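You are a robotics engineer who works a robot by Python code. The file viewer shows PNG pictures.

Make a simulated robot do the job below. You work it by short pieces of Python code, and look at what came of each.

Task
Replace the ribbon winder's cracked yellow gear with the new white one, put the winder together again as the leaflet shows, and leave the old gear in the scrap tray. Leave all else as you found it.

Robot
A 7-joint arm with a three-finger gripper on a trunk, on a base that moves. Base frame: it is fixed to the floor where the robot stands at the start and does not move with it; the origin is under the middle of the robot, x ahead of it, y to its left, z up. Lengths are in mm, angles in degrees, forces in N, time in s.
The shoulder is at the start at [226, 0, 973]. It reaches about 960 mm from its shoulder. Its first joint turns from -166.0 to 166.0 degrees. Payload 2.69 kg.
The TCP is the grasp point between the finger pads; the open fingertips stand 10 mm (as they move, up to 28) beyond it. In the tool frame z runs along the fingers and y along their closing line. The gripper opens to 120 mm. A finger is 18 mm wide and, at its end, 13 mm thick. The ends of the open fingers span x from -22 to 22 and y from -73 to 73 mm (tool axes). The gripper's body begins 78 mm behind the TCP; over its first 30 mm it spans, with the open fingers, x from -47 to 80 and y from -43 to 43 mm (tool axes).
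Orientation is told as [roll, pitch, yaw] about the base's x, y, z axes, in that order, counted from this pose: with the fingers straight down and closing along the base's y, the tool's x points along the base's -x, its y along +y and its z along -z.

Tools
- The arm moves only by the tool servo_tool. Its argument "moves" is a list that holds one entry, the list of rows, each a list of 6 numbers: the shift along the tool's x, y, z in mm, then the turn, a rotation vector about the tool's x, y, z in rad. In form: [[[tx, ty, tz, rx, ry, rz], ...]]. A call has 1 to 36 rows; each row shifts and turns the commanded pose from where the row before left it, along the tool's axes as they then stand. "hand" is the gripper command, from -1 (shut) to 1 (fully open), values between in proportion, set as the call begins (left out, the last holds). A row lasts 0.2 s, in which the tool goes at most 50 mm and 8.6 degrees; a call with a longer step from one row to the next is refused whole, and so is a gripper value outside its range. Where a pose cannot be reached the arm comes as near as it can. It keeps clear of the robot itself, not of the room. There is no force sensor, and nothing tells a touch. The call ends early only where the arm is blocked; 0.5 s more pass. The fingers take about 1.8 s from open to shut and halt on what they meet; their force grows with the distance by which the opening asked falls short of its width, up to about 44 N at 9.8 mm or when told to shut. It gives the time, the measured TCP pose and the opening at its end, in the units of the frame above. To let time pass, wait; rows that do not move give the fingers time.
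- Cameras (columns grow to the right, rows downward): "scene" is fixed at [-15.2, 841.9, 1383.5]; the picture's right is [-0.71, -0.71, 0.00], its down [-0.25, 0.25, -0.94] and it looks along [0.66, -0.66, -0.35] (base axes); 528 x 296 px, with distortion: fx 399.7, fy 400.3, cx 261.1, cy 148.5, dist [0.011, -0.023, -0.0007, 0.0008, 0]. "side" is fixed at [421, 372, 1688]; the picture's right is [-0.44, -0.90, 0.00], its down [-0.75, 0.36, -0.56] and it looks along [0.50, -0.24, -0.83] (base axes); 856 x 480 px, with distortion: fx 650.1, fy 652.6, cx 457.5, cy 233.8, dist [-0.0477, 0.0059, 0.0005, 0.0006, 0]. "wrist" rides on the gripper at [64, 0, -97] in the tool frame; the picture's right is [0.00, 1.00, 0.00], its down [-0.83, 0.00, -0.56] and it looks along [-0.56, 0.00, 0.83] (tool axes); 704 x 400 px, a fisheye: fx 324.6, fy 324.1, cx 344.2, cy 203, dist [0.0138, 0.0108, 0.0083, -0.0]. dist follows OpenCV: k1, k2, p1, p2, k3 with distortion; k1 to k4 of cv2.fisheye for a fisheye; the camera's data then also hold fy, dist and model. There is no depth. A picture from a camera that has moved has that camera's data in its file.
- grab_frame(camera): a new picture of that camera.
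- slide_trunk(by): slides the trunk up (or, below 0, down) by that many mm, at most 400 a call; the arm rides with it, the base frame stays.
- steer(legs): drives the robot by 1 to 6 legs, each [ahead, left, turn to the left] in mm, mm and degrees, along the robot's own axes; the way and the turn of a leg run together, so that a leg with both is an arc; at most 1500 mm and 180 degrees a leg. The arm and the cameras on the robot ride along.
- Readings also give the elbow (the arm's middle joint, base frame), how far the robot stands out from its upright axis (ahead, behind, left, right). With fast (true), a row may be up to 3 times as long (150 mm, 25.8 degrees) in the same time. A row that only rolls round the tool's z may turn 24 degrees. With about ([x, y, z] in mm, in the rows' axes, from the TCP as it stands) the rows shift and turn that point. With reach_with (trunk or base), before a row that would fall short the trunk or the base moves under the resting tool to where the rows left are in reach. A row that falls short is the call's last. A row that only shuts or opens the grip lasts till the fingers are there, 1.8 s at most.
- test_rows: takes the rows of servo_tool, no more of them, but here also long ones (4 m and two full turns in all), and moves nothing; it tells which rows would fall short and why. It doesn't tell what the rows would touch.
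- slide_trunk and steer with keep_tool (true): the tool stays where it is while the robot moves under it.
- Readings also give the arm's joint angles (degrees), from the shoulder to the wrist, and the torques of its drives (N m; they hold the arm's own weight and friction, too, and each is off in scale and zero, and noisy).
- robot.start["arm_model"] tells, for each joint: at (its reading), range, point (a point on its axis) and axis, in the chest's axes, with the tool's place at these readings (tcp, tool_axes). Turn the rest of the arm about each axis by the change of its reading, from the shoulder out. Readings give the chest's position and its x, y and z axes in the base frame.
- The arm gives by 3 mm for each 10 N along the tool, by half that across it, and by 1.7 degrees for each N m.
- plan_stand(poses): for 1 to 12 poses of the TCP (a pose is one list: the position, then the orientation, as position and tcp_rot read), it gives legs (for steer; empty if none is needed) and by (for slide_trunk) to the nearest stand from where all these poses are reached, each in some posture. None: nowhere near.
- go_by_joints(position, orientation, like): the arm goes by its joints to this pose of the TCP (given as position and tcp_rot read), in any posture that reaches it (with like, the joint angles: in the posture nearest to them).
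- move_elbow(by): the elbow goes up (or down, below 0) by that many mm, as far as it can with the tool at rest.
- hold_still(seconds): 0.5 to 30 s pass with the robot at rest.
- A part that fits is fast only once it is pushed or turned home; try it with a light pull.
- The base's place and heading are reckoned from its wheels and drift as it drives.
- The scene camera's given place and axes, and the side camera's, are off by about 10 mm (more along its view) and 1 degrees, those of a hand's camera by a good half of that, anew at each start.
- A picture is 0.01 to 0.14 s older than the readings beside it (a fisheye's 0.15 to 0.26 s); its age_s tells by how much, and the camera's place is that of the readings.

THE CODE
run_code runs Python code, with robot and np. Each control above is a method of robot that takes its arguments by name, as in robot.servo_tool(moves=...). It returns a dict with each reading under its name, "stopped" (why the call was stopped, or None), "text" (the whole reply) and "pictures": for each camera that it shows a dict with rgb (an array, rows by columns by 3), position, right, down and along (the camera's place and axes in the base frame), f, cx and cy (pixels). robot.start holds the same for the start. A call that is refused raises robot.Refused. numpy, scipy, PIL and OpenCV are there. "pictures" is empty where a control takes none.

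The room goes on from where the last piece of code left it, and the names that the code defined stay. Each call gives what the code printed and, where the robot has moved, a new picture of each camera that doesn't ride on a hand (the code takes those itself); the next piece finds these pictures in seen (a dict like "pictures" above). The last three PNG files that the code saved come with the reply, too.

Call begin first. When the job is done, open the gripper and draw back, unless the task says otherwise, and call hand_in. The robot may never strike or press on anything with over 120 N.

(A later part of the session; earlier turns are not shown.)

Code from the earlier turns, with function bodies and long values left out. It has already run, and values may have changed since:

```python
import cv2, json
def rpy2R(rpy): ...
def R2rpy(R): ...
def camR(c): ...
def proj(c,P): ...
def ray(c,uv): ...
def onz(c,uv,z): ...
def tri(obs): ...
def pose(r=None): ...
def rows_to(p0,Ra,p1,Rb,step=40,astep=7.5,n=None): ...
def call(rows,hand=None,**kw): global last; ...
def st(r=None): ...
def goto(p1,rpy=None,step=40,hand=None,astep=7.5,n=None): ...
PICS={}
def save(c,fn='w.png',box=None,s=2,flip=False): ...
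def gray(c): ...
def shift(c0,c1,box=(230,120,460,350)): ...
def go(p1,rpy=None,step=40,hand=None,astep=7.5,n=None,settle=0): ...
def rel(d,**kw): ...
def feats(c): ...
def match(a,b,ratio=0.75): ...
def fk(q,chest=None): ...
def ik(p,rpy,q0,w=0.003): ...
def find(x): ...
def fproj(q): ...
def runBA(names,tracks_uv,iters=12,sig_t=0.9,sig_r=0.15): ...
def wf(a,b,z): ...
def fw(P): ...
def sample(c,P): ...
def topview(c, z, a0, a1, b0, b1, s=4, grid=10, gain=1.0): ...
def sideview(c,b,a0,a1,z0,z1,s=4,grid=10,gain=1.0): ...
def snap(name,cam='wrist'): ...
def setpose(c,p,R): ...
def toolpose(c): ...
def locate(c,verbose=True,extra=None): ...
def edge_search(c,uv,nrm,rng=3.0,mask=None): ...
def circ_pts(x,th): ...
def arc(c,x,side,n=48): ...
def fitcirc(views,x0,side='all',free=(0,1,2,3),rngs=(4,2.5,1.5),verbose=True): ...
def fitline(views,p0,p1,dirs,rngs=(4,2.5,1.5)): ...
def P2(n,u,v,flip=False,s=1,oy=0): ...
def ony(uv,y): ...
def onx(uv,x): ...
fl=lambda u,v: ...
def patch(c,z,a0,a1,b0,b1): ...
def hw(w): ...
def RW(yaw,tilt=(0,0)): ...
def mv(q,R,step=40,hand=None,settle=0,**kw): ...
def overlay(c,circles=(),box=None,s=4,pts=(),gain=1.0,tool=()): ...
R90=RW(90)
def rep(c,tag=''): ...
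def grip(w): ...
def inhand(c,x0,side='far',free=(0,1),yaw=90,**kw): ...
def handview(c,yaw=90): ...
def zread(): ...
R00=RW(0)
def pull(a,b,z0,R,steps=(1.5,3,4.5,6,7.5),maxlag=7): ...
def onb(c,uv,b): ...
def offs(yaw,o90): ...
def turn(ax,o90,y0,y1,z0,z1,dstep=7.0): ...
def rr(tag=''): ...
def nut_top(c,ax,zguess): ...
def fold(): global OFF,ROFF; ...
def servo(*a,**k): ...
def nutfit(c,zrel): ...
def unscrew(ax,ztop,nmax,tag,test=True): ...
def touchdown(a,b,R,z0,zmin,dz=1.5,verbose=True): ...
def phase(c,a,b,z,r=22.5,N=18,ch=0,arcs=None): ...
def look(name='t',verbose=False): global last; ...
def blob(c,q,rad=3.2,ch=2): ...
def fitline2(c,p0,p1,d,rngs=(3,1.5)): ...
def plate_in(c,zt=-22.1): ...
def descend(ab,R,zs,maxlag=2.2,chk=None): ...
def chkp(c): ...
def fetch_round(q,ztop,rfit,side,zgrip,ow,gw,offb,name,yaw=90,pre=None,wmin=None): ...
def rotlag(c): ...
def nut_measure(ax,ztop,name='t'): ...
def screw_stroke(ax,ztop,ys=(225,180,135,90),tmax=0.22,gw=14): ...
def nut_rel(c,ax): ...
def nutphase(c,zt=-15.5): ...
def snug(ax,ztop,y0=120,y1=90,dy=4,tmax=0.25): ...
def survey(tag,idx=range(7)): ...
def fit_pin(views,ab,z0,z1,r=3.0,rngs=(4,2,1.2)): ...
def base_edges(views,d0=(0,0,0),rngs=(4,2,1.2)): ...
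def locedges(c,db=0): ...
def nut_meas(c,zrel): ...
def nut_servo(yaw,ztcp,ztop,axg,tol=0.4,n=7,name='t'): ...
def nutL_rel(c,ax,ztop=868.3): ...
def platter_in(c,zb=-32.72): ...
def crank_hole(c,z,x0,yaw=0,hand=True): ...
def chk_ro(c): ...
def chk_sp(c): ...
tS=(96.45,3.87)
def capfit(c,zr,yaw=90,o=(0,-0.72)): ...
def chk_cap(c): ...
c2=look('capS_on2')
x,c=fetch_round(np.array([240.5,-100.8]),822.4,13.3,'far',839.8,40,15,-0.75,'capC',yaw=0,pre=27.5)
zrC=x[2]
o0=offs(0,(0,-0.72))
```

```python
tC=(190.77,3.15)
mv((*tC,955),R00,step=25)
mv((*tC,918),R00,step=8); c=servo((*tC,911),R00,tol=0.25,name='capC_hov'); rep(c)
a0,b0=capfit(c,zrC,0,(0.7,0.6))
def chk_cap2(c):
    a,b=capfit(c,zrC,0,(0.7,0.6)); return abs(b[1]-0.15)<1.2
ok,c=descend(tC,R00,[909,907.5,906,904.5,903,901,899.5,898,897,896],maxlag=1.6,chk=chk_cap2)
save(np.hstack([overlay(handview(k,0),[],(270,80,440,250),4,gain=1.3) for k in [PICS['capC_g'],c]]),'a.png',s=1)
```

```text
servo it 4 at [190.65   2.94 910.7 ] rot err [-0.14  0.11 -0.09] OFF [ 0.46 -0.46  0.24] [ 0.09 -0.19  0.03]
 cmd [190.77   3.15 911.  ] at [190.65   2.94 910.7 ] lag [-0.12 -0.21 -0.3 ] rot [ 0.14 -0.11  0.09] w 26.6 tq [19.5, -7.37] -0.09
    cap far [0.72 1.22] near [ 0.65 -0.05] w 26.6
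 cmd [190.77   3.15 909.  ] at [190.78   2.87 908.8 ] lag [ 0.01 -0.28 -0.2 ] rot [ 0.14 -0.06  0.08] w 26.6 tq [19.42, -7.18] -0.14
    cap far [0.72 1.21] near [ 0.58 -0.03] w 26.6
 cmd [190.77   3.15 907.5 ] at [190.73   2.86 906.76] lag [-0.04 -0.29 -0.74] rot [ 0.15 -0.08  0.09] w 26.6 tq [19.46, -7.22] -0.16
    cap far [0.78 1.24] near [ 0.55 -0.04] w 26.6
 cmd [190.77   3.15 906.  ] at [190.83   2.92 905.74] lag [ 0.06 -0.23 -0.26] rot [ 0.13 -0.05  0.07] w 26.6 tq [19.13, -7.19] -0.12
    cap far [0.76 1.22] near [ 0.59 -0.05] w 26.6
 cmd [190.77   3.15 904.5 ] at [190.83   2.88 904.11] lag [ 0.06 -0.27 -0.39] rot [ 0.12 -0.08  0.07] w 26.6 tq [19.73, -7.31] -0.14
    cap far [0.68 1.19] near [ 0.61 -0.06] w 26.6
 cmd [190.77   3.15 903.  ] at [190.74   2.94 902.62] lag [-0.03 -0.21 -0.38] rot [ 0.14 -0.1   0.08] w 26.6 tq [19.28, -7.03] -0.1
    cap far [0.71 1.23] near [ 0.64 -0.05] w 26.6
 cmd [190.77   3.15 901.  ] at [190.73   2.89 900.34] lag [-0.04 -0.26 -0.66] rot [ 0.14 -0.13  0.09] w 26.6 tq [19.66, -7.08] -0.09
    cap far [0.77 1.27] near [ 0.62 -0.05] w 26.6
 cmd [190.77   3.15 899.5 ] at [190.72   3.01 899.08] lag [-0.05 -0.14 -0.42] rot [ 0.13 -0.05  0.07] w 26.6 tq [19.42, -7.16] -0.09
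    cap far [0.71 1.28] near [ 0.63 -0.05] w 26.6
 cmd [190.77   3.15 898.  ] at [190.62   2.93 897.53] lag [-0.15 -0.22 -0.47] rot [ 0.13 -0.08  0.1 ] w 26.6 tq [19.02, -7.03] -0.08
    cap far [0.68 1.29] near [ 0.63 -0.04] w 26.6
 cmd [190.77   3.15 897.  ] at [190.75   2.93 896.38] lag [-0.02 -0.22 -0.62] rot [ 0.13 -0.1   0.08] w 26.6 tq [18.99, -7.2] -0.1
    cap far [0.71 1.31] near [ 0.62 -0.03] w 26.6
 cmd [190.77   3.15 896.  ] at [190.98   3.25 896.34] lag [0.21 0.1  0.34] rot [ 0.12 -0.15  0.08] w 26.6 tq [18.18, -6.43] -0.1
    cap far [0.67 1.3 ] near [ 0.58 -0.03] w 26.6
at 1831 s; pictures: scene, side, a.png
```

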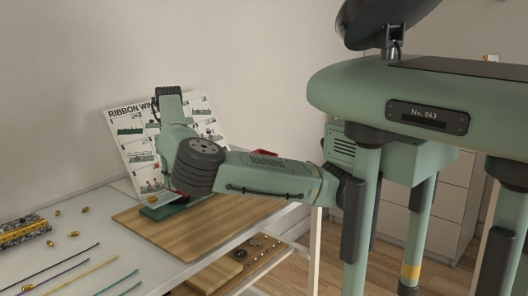

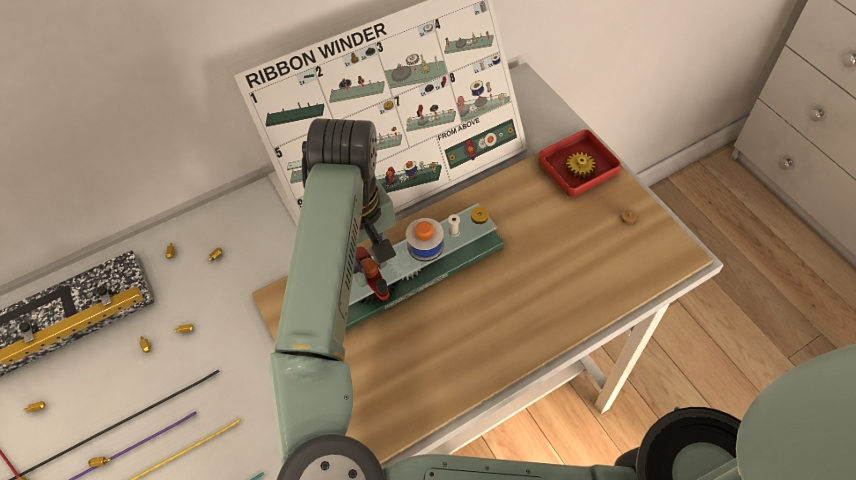

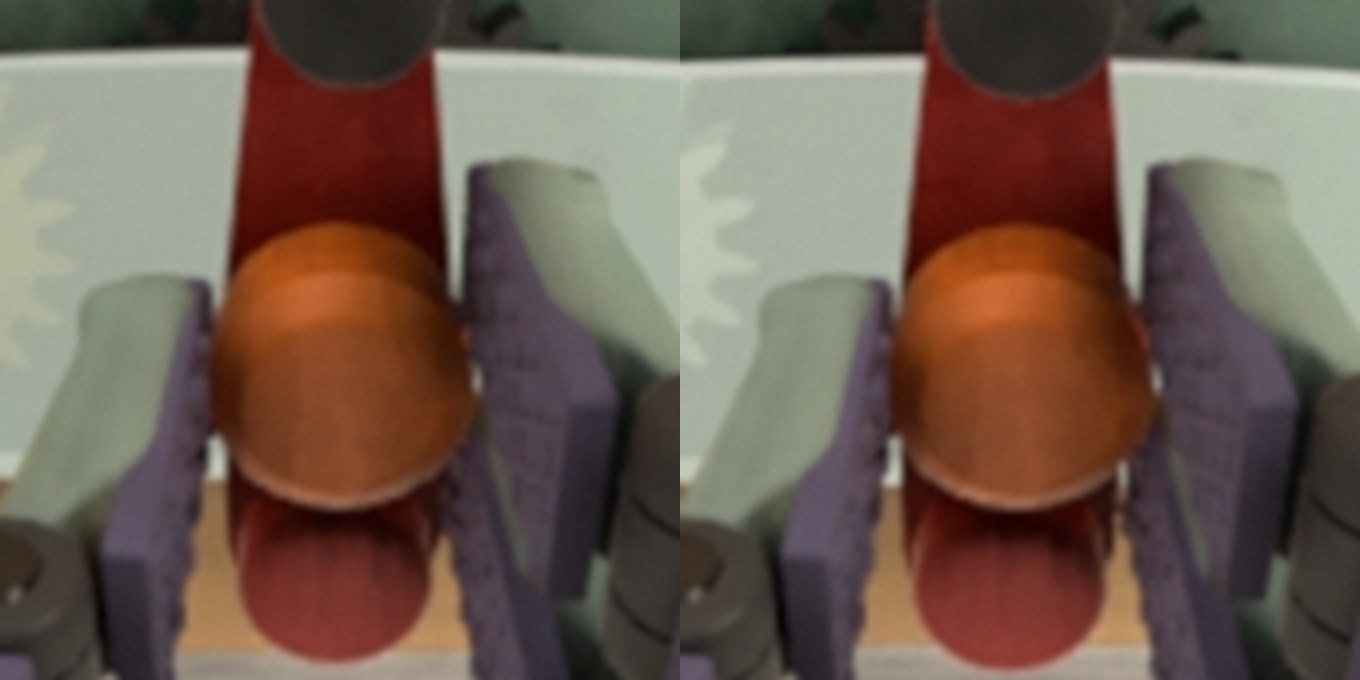

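```python
ok,c=descend(tC,R00,[895,894,893,892,891],maxlag=4.9,chk=chk_cap2)
for z in [894,896.5,897.8,898.8,899.5]:
    mv((*tC,z),R00,step=2); c=look(); rep(c); capfit(c,zrC,0,(0.7,0.6))
    if c['loc'][0][2]-z<-1.7: break
```

```text
cmd [190.77   3.15 895.  ] at [190.99   3.28 896.34] lag [0.22 0.13 1.34] rot [ 0.1  -0.17  0.08] w 26.6 tq [17.68, -5.51] -0.11
    cap far [0.68 1.31] near [ 0.62 -0.06] w 26.6
 cmd [190.77   3.15 894.  ] at [190.9    3.24 896.44] lag [0.13 0.09 2.44] rot [ 0.11 -0.17  0.08] w 26.6 tq [16.89, -5.0] -0.13
    cap far [0.62 1.28] near [ 0.63 -0.04] w 26.6
 cmd [190.77   3.15 893.  ] at [190.89   3.3  896.4 ] lag [0.12 0.15 3.4 ] rot [ 0.04 -0.18  0.07] w 26.6 tq [16.05, -4.22] -0.12
    cap far [0.75 1.33] near [ 0.63 -0.03] w 26.6
!! off by [0.94 0.67 4.4 ] 0.36 None
 cmd [190.77   3.15 892.  ] at [190.98   3.33 896.43] lag [0.21 0.18 4.43] rot [-0.09 -0.2   0.03] w 26.6 tq [15.22, -3.79] -0.13
    cap far [0.72 1.3 ] near [ 0.63 -0.05] w 26.6
!! off by [0.94 0.67 5.4 ] 0.3 None
 cmd [190.77   3.15 891.  ] at [191.05   3.34 896.58] lag [0.28 0.19 5.58] rot [-0.24 -0.22  0.01] w 26.6 tq [14.61, -3.41] -0.15
    cap far [0.65 1.31] near [ 0.66 -0.08] w 26.6
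resistance
 cmd [190.77   3.15 894.  ] at [191.05   3.34 896.56] lag [0.28 0.19 2.56] rot [-0.24 -0.2   0.01] w 26.6 tq [17.0, -4.87] -0.18
    cap far [0.76 1.29] near [ 0.63 -0.04] w 26.6
 cmd [190.77   3.15 896.5 ] at [190.85   3.42 896.93] lag [0.08 0.27 0.43] rot [-0.25 -0.19  0.01] w 26.6 tq [18.22, -6.51] -0.15
    cap far [0.75 1.32] near [ 0.68 -0.07] w 26.6
 cmd [190.77   3.15 897.8 ] at [190.82   3.45 896.84] lag [ 0.05  0.3  -0.96] rot [-0.24 -0.19  0.01] w 26.6 tq [19.77, -6.97] -0.1
    cap far [0.77 1.3 ] near [ 0.7  -0.07] w 26.6
 cmd [190.77   3.15 898.8 ] at [190.74   3.45 897.12] lag [-0.03  0.3  -1.68] rot [-0.13 -0.13 -0.02] w 26.6 tq [20.3, -7.77] -0.07
    cap far [0.74 1.3 ] near [ 0.69 -0.06] w 26.6
 cmd [190.77   3.15 899.5 ] at [190.77   3.4  897.08] lag [ 0.    0.25 -2.42] rot [-0.12 -0.14 -0.02] w 26.6 tq [21.57, -9.17] -0.14
    cap far [0.8  1.31] near [ 0.68 -0.06] w 26.6
at 1841 s; pictures: scene, side
```

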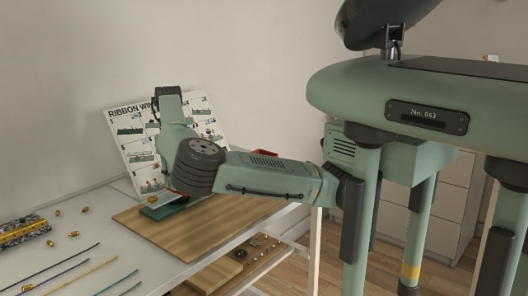

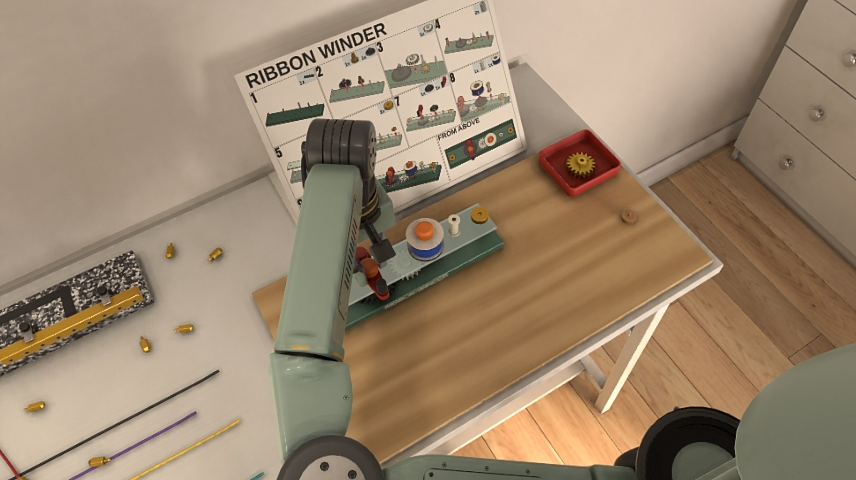

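```python
for z in [897,894.5,897]:
    mv((*tC,z),R00,step=2); c=look(); rep(c)
grip(27.5); grip(40); c=look('capC_on'); rep(c)
for k,b in [('capC_on',3.3),('capC_pre',0)]:
    fitcirc([PICS[k]],(191.5,b,880,13.3),'far',free=(0,1),rngs=(2.5,1.2)); fitcirc([PICS[k]],(191.5,b,868.3,13.3),'near',free=(0,1),rngs=(2.5,1.2))
mv((*tC,910),R00,step=5); mv((*tC,975),R00,step=15)
for k in ['k3','s0','s1','k0','k1','k2','k4','k5']:
    c=PICS[k]; print(k,fw(c['loc'][0]) if 'loc' in c else None,c['w'], np.round(c['loc'][1],2).tolist() if 'loc' in c else None)
c=look('fin0')
save(np.vstack([np.hstack([PICS['k3']['rgb'],PICS['s0']['rgb']]),np.hstack([PICS['s1']['rgb'],c['rgb']])]),'a.png',s=1)
```

```text
cmd [190.77   3.15 897.  ] at [190.74   3.42 897.02] lag [-0.03  0.27  0.02] rot [-0.1  -0.18 -0.02] w 26.6 tq [19.84, -7.09] -0.11
 cmd [190.77   3.15 894.5 ] at [190.7    3.41 897.04] lag [-0.07  0.26  2.54] rot [-0.09 -0.21 -0.02] w 26.6 tq [17.91, -5.7] -0.11
 cmd [190.77   3.15 897.  ] at [190.71   3.42 897.02] lag [-0.06  0.27  0.02] rot [-0.09 -0.21 -0.03] w 26.6 tq [18.49, -6.6] -0.14
 cmd [190.77   3.15 897.  ] at [190.85   3.37 896.  ] lag [ 0.08  0.22 -1.  ] rot [ 0.28 -0.25 -0.02] w 40.0 tq [19.41, -7.05] -0.12
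[191.38   4.35 880.    13.3 ] n 24 med 0.17
[191.37   3.22 868.3   13.3 ] n 22 med 0.14
[191.9    1.16 880.    13.3 ] n 24 med 0.21
[191.87   0.04 868.3   13.3 ] n 22 med 0.18
k3 None 120.1 None
s0 [ 69.55 -44.83 926.27] 120.1 [[-0.81, -0.11, 0.57], [-0.09, 0.99, 0.06], [-0.58, 0.0, -0.82]]
s1 [199.6  -45.4  926.48] 120.1 [[-0.81, -0.11, 0.57], [-0.09, 0.99, 0.06], [-0.57, -0.01, -0.82]]
k0 None 120.1 None
k1 None 120.1 None
k2 None 120.1 None
k4 None 120.1 None
k5 None 120.1 None
at 1850 s; pictures: scene, side, a.png
```

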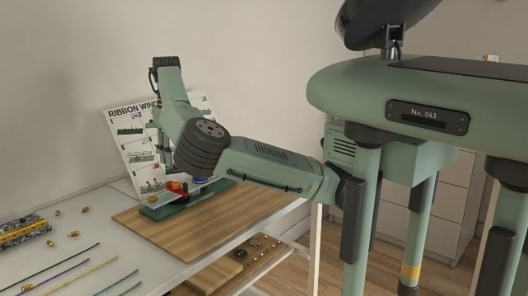

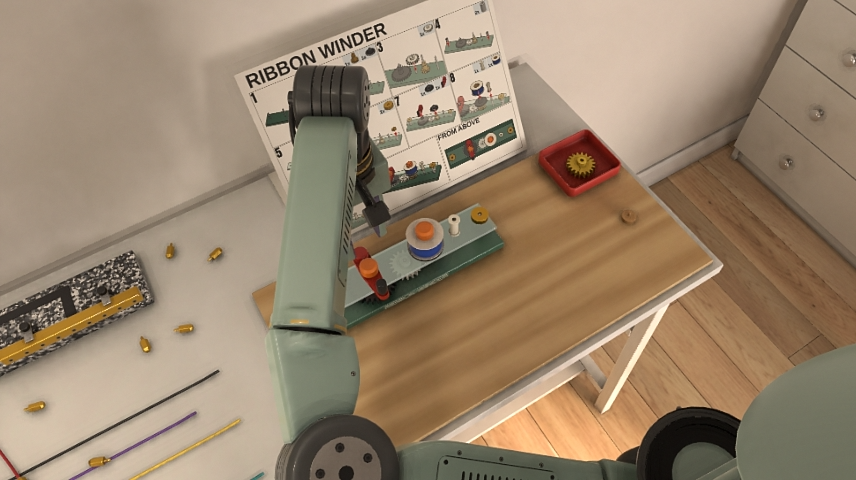

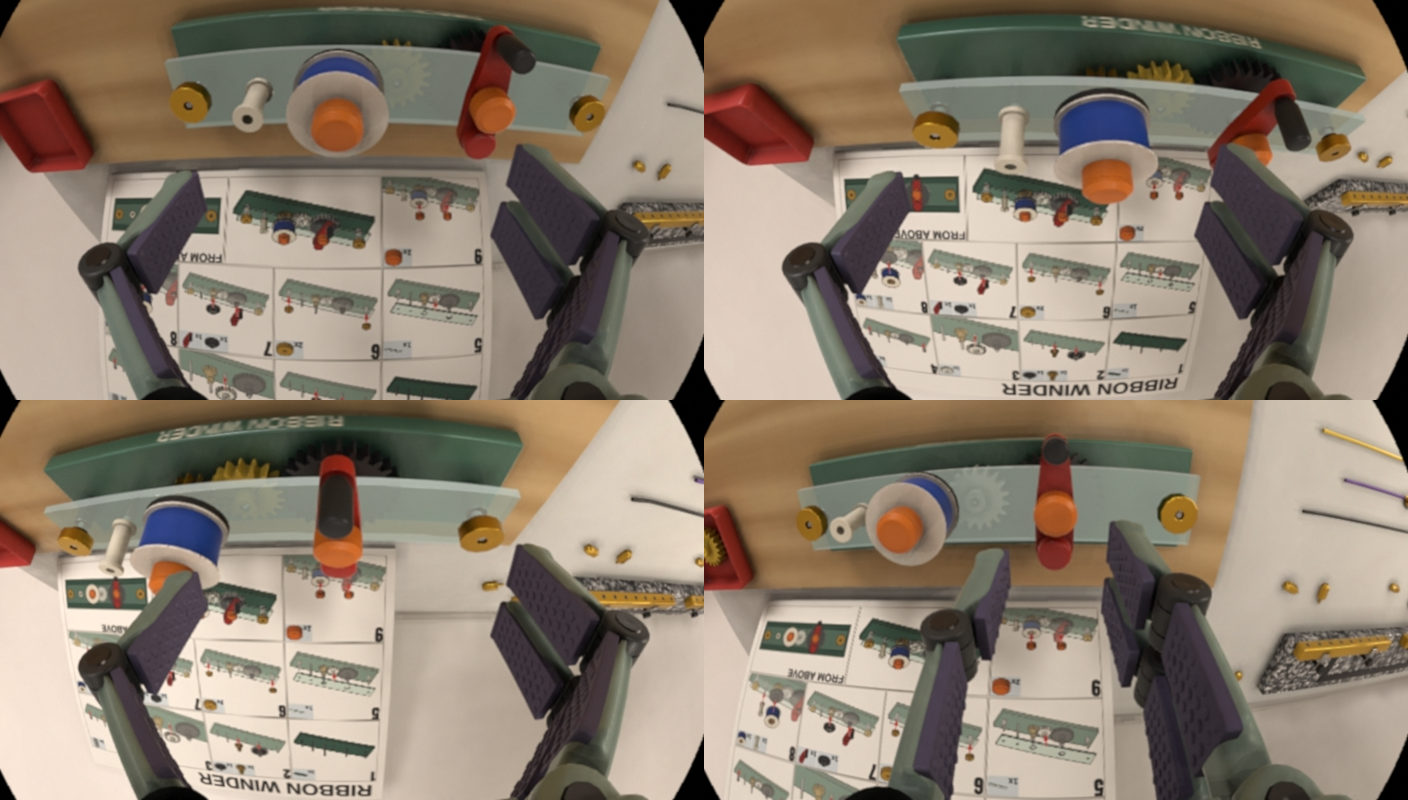

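```python
Rs=PICS['s1']['loc'][1]
mv((199.3,-60,975),R00,hand=1.0)
mv((199.3,-60,965),Rs,hand=1.0)
mv((199.25,-42.2,926.5),Rs,step=15); f1=look('fin1'); rep(f1)
mv((199.3,-70,970),Rs,step=25); mv((69.2,-70,970),Rs)
mv((69.2,-41.6,926.3),PICS['s0']['loc'][1],step=15); f0=look('fin2'); rep(f0)
mv((69.2,-80,980),Rs,step=25)
def cr_(c,x0,x1): return cv2.resize(np.ascontiguousarray(c['rgb'][0:230,x0:x1][::-1,::-1]),None,fx=2.4,fy=2.4,interpolation=cv2.INTER_CUBIC)
save(np.vstack([cr_(PICS['s1'],20,560),cr_(f1,20,560)]),'a.png',s=1)
save(np.vstack([cr_(PICS['s0'],150,690),cr_(f0,150,690)]),'b.png',s=1)
```

```text
cmd [199.25 -42.2  926.5 ] at [198.36 -40.94 926.91] lag [-0.89  1.26  0.41] rot [ 0.27 -0.23 -0.04] w 119.7 tq [14.8, -6.2] -0.05
 cmd [ 69.2 -41.6 926.3] at [ 68.89 -40.31 926.17] lag [-0.31  1.29 -0.13] rot [-0.1  -0.18 -0.07] w 119.7 tq [12.72, -5.84] -0.1
at 1859 s; pictures: scene, side, a.png, b.png
```

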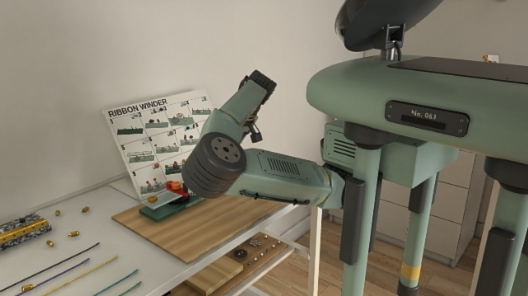

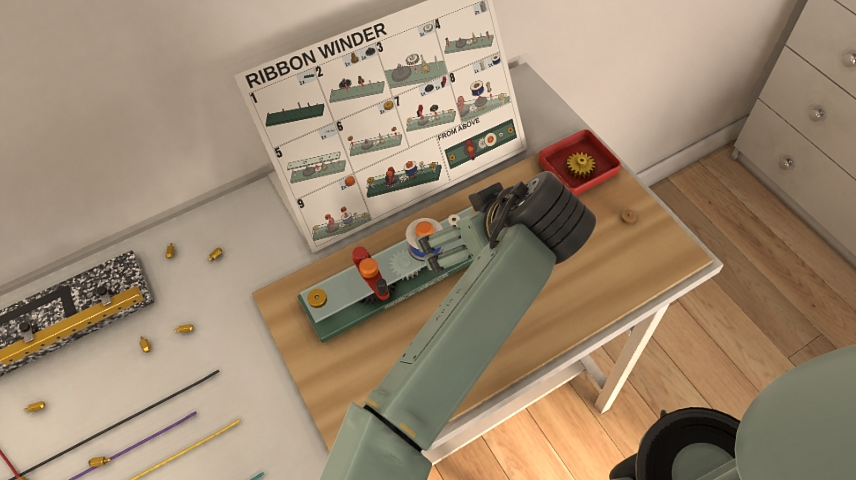

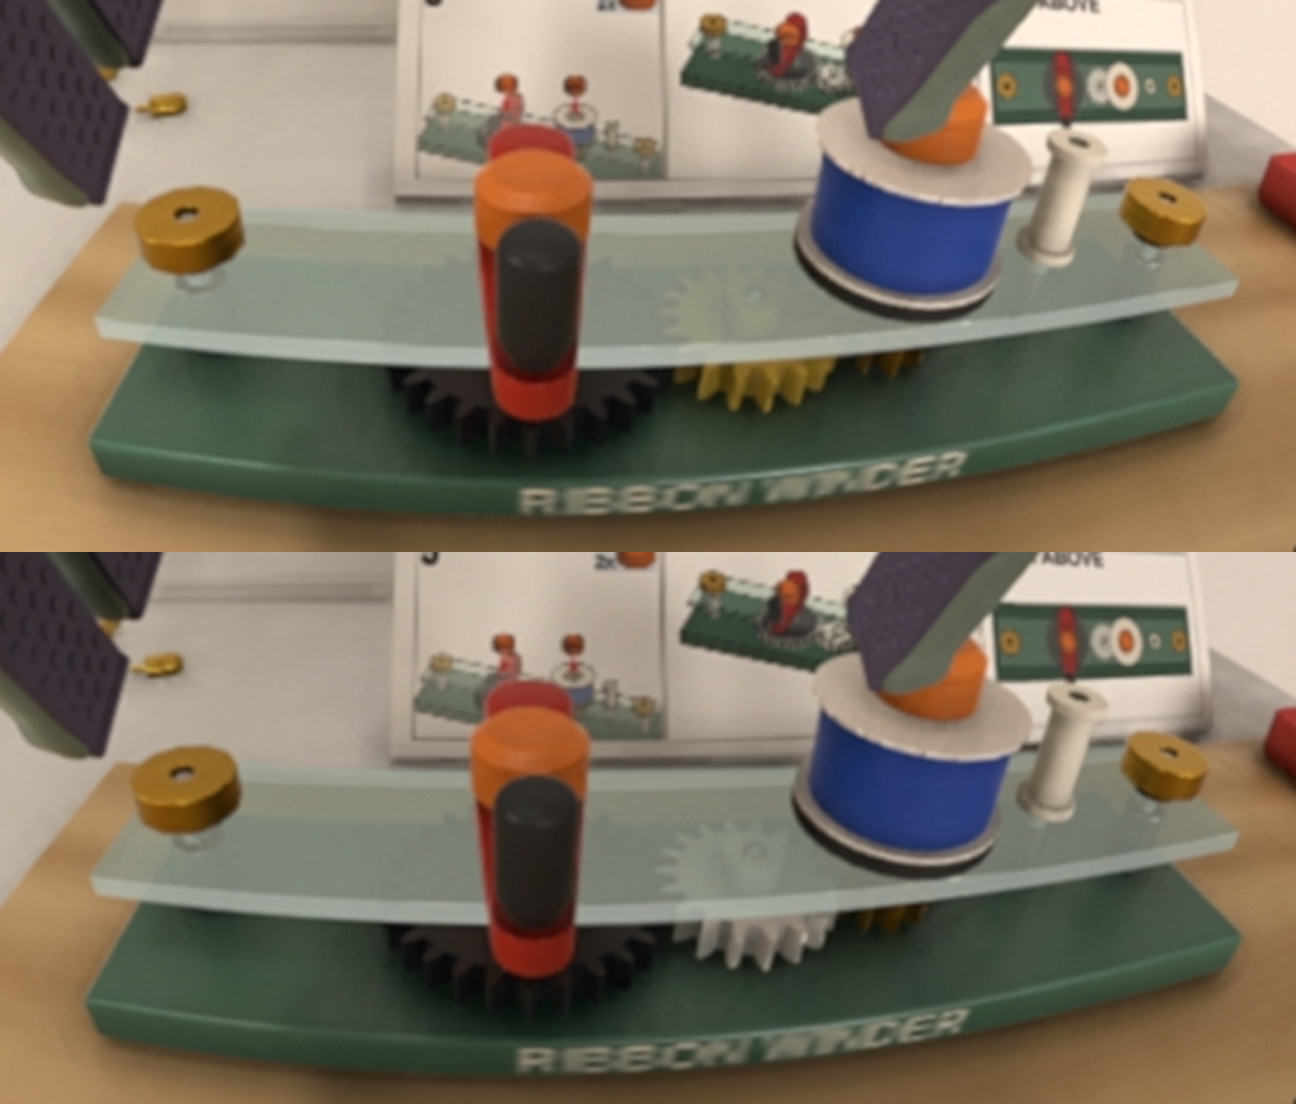

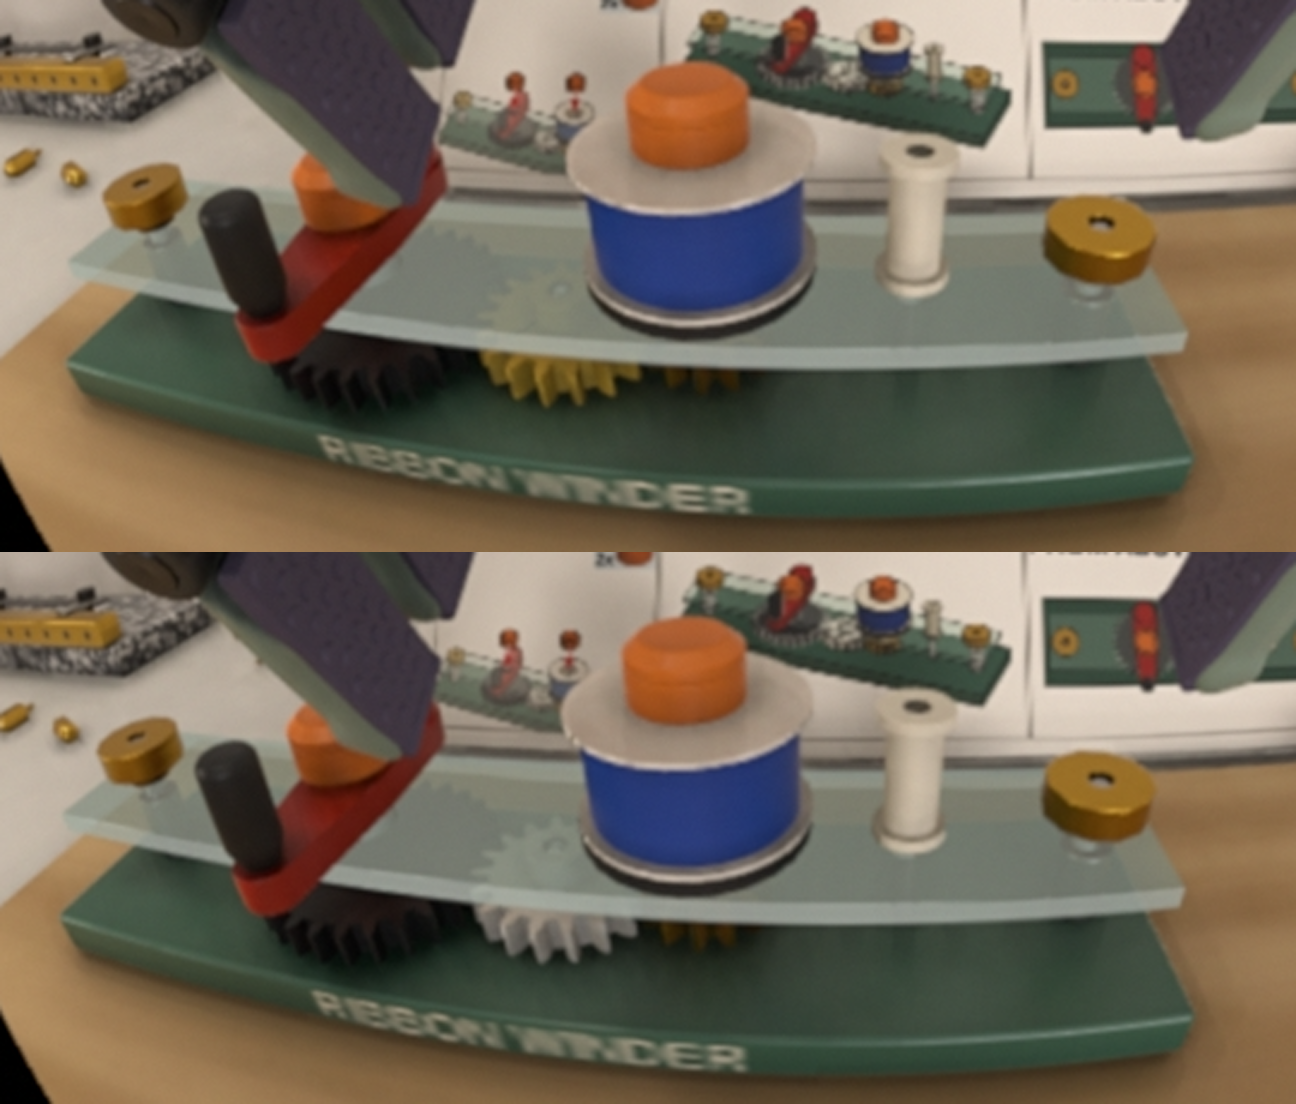

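```python
mv((69.2,-120,1030),R00,hand=1.0); ft=look('fin3')
mv((150,-260,1080),R00,hand=1.0)
last=robot.hold_still(seconds=2)
print(last['text'][:700])
sd=robot.grab_frame(camera='side')['pictures']['side']['rgb']
s0=robot.start['pictures']['side']['rgb']
save(np.vstack([s0,sd]),'a.png',s=1.3)
save(ft['rgb'],'b.png',s=2)
```

```text
!! off by [13.25 -6.28 -6.4 ] 0.32 None
time_s: 1864.2
position: [680.5, 212.5, 1073.8]
tcp_rot: [0.1, -0.2, 6.3]
width: 119.7
joint angles: [-94.5, 111.9, 38.7, 121.1, 40.1, 115.2, 124.7]
joint torques: [-1.11, 12.26, -3.39, -2.83, -0.08, -0.05, -0.16]
elbow: [454.5, 436.6, 1131.3]
trunk travel left (down, up): [-550.0, 63.0]
robot x, y, heading: [232.4, 110.3, -0.1]
stands out: [496.0, 306.0, 401.0, 306.0]
chest position: [359.1, 110.6, 971.8]
chest axes: [[1.0, 0.0011, 0.0], [-0.0011, 1.0, 0.0], [0.0, 0.0, 1.0]]
at 1864 s; pictures: scene, side, a.png, b.png
```

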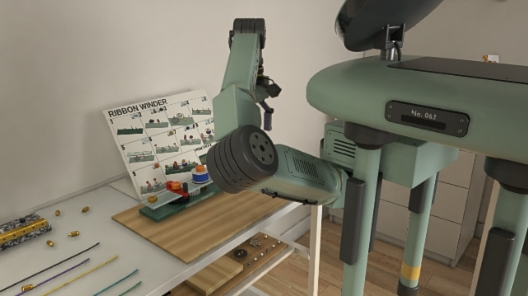

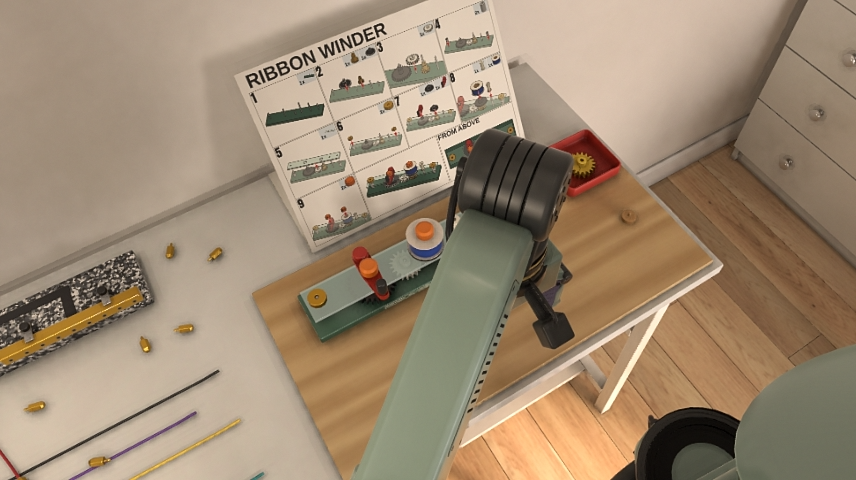

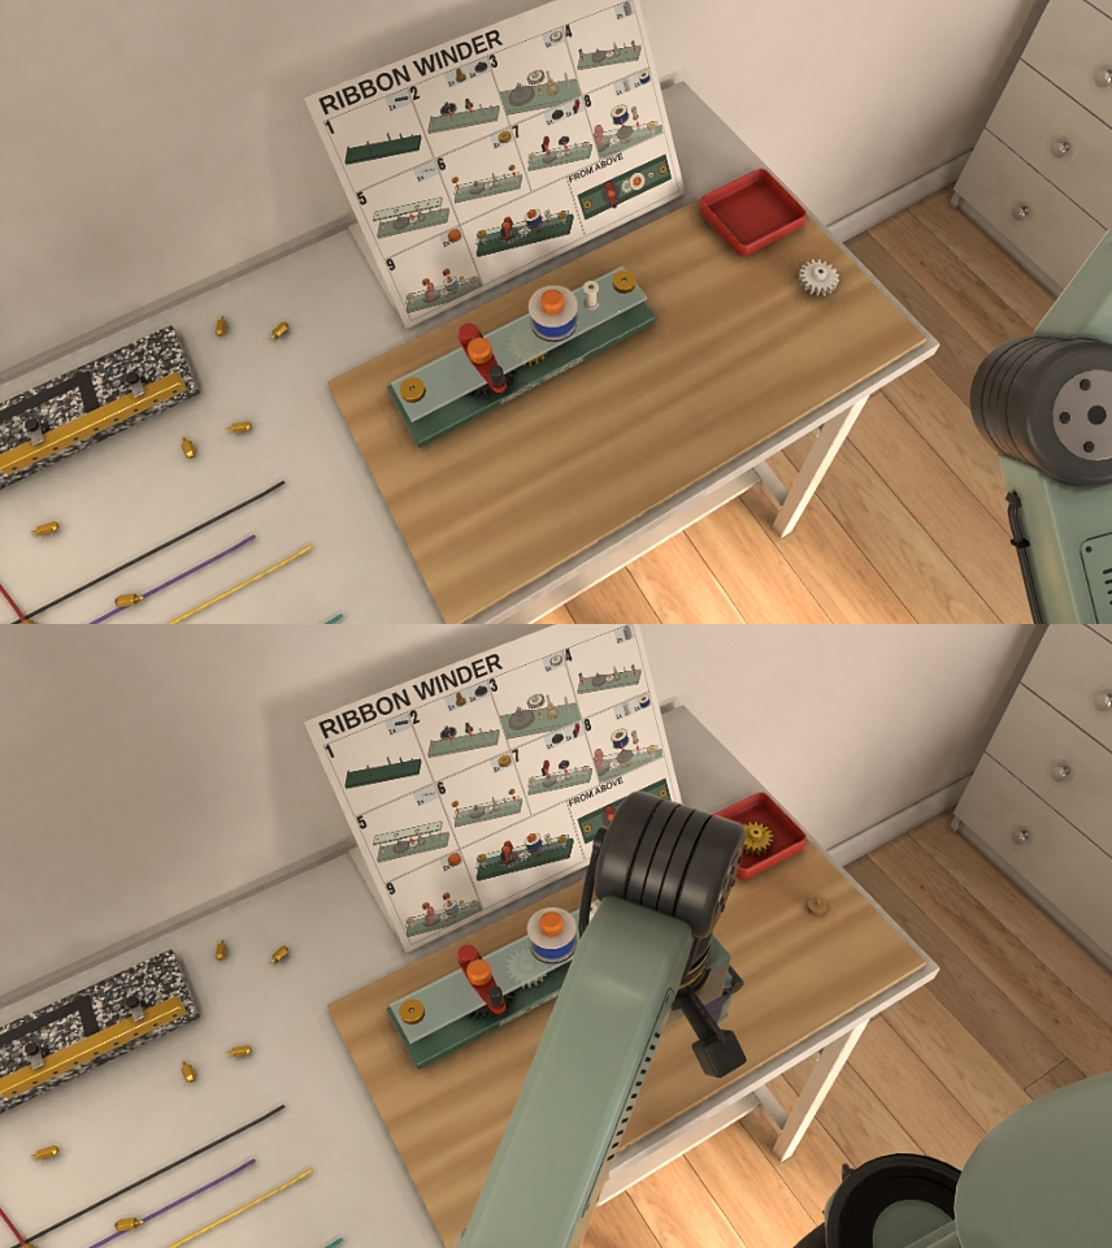

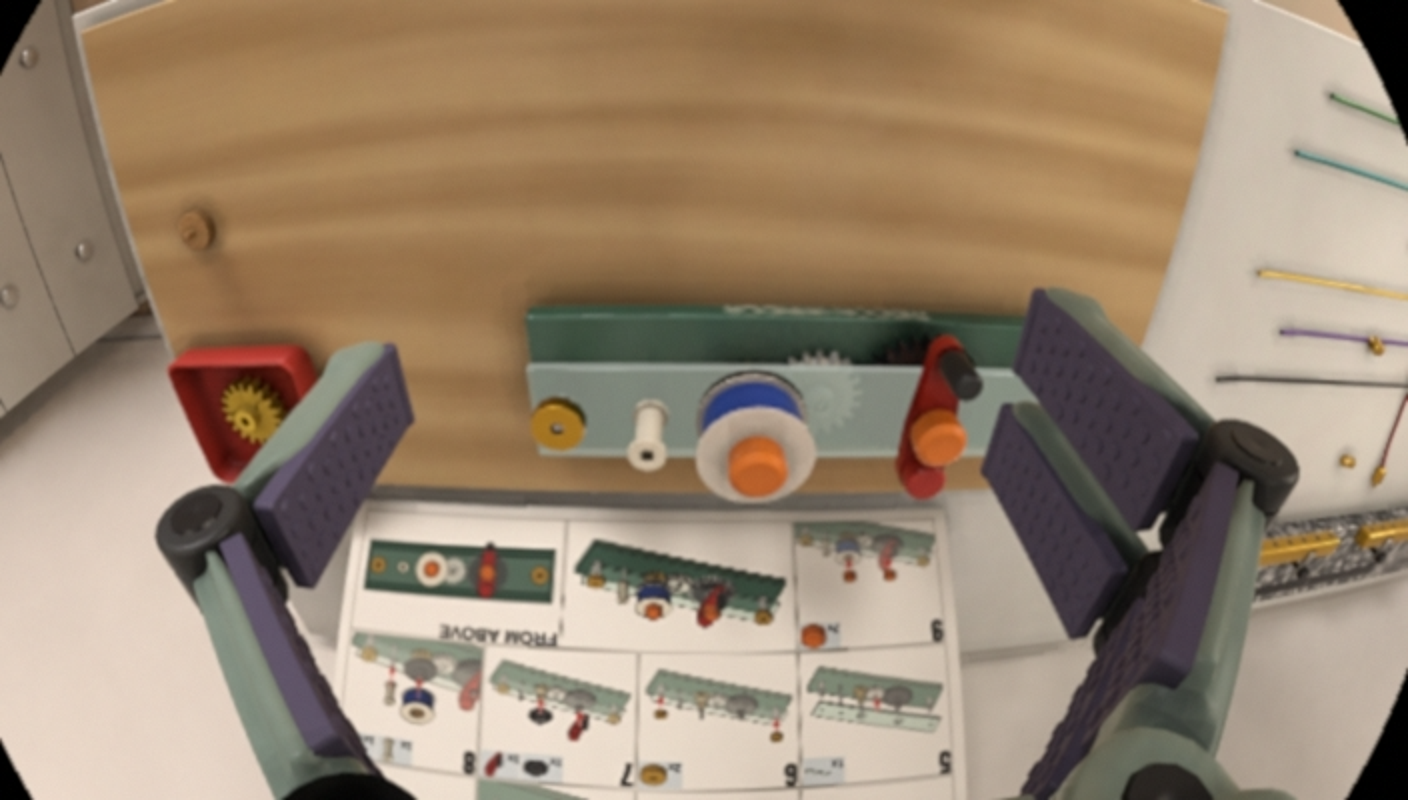

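Request:
hand_in()

```text
Handed in.
```

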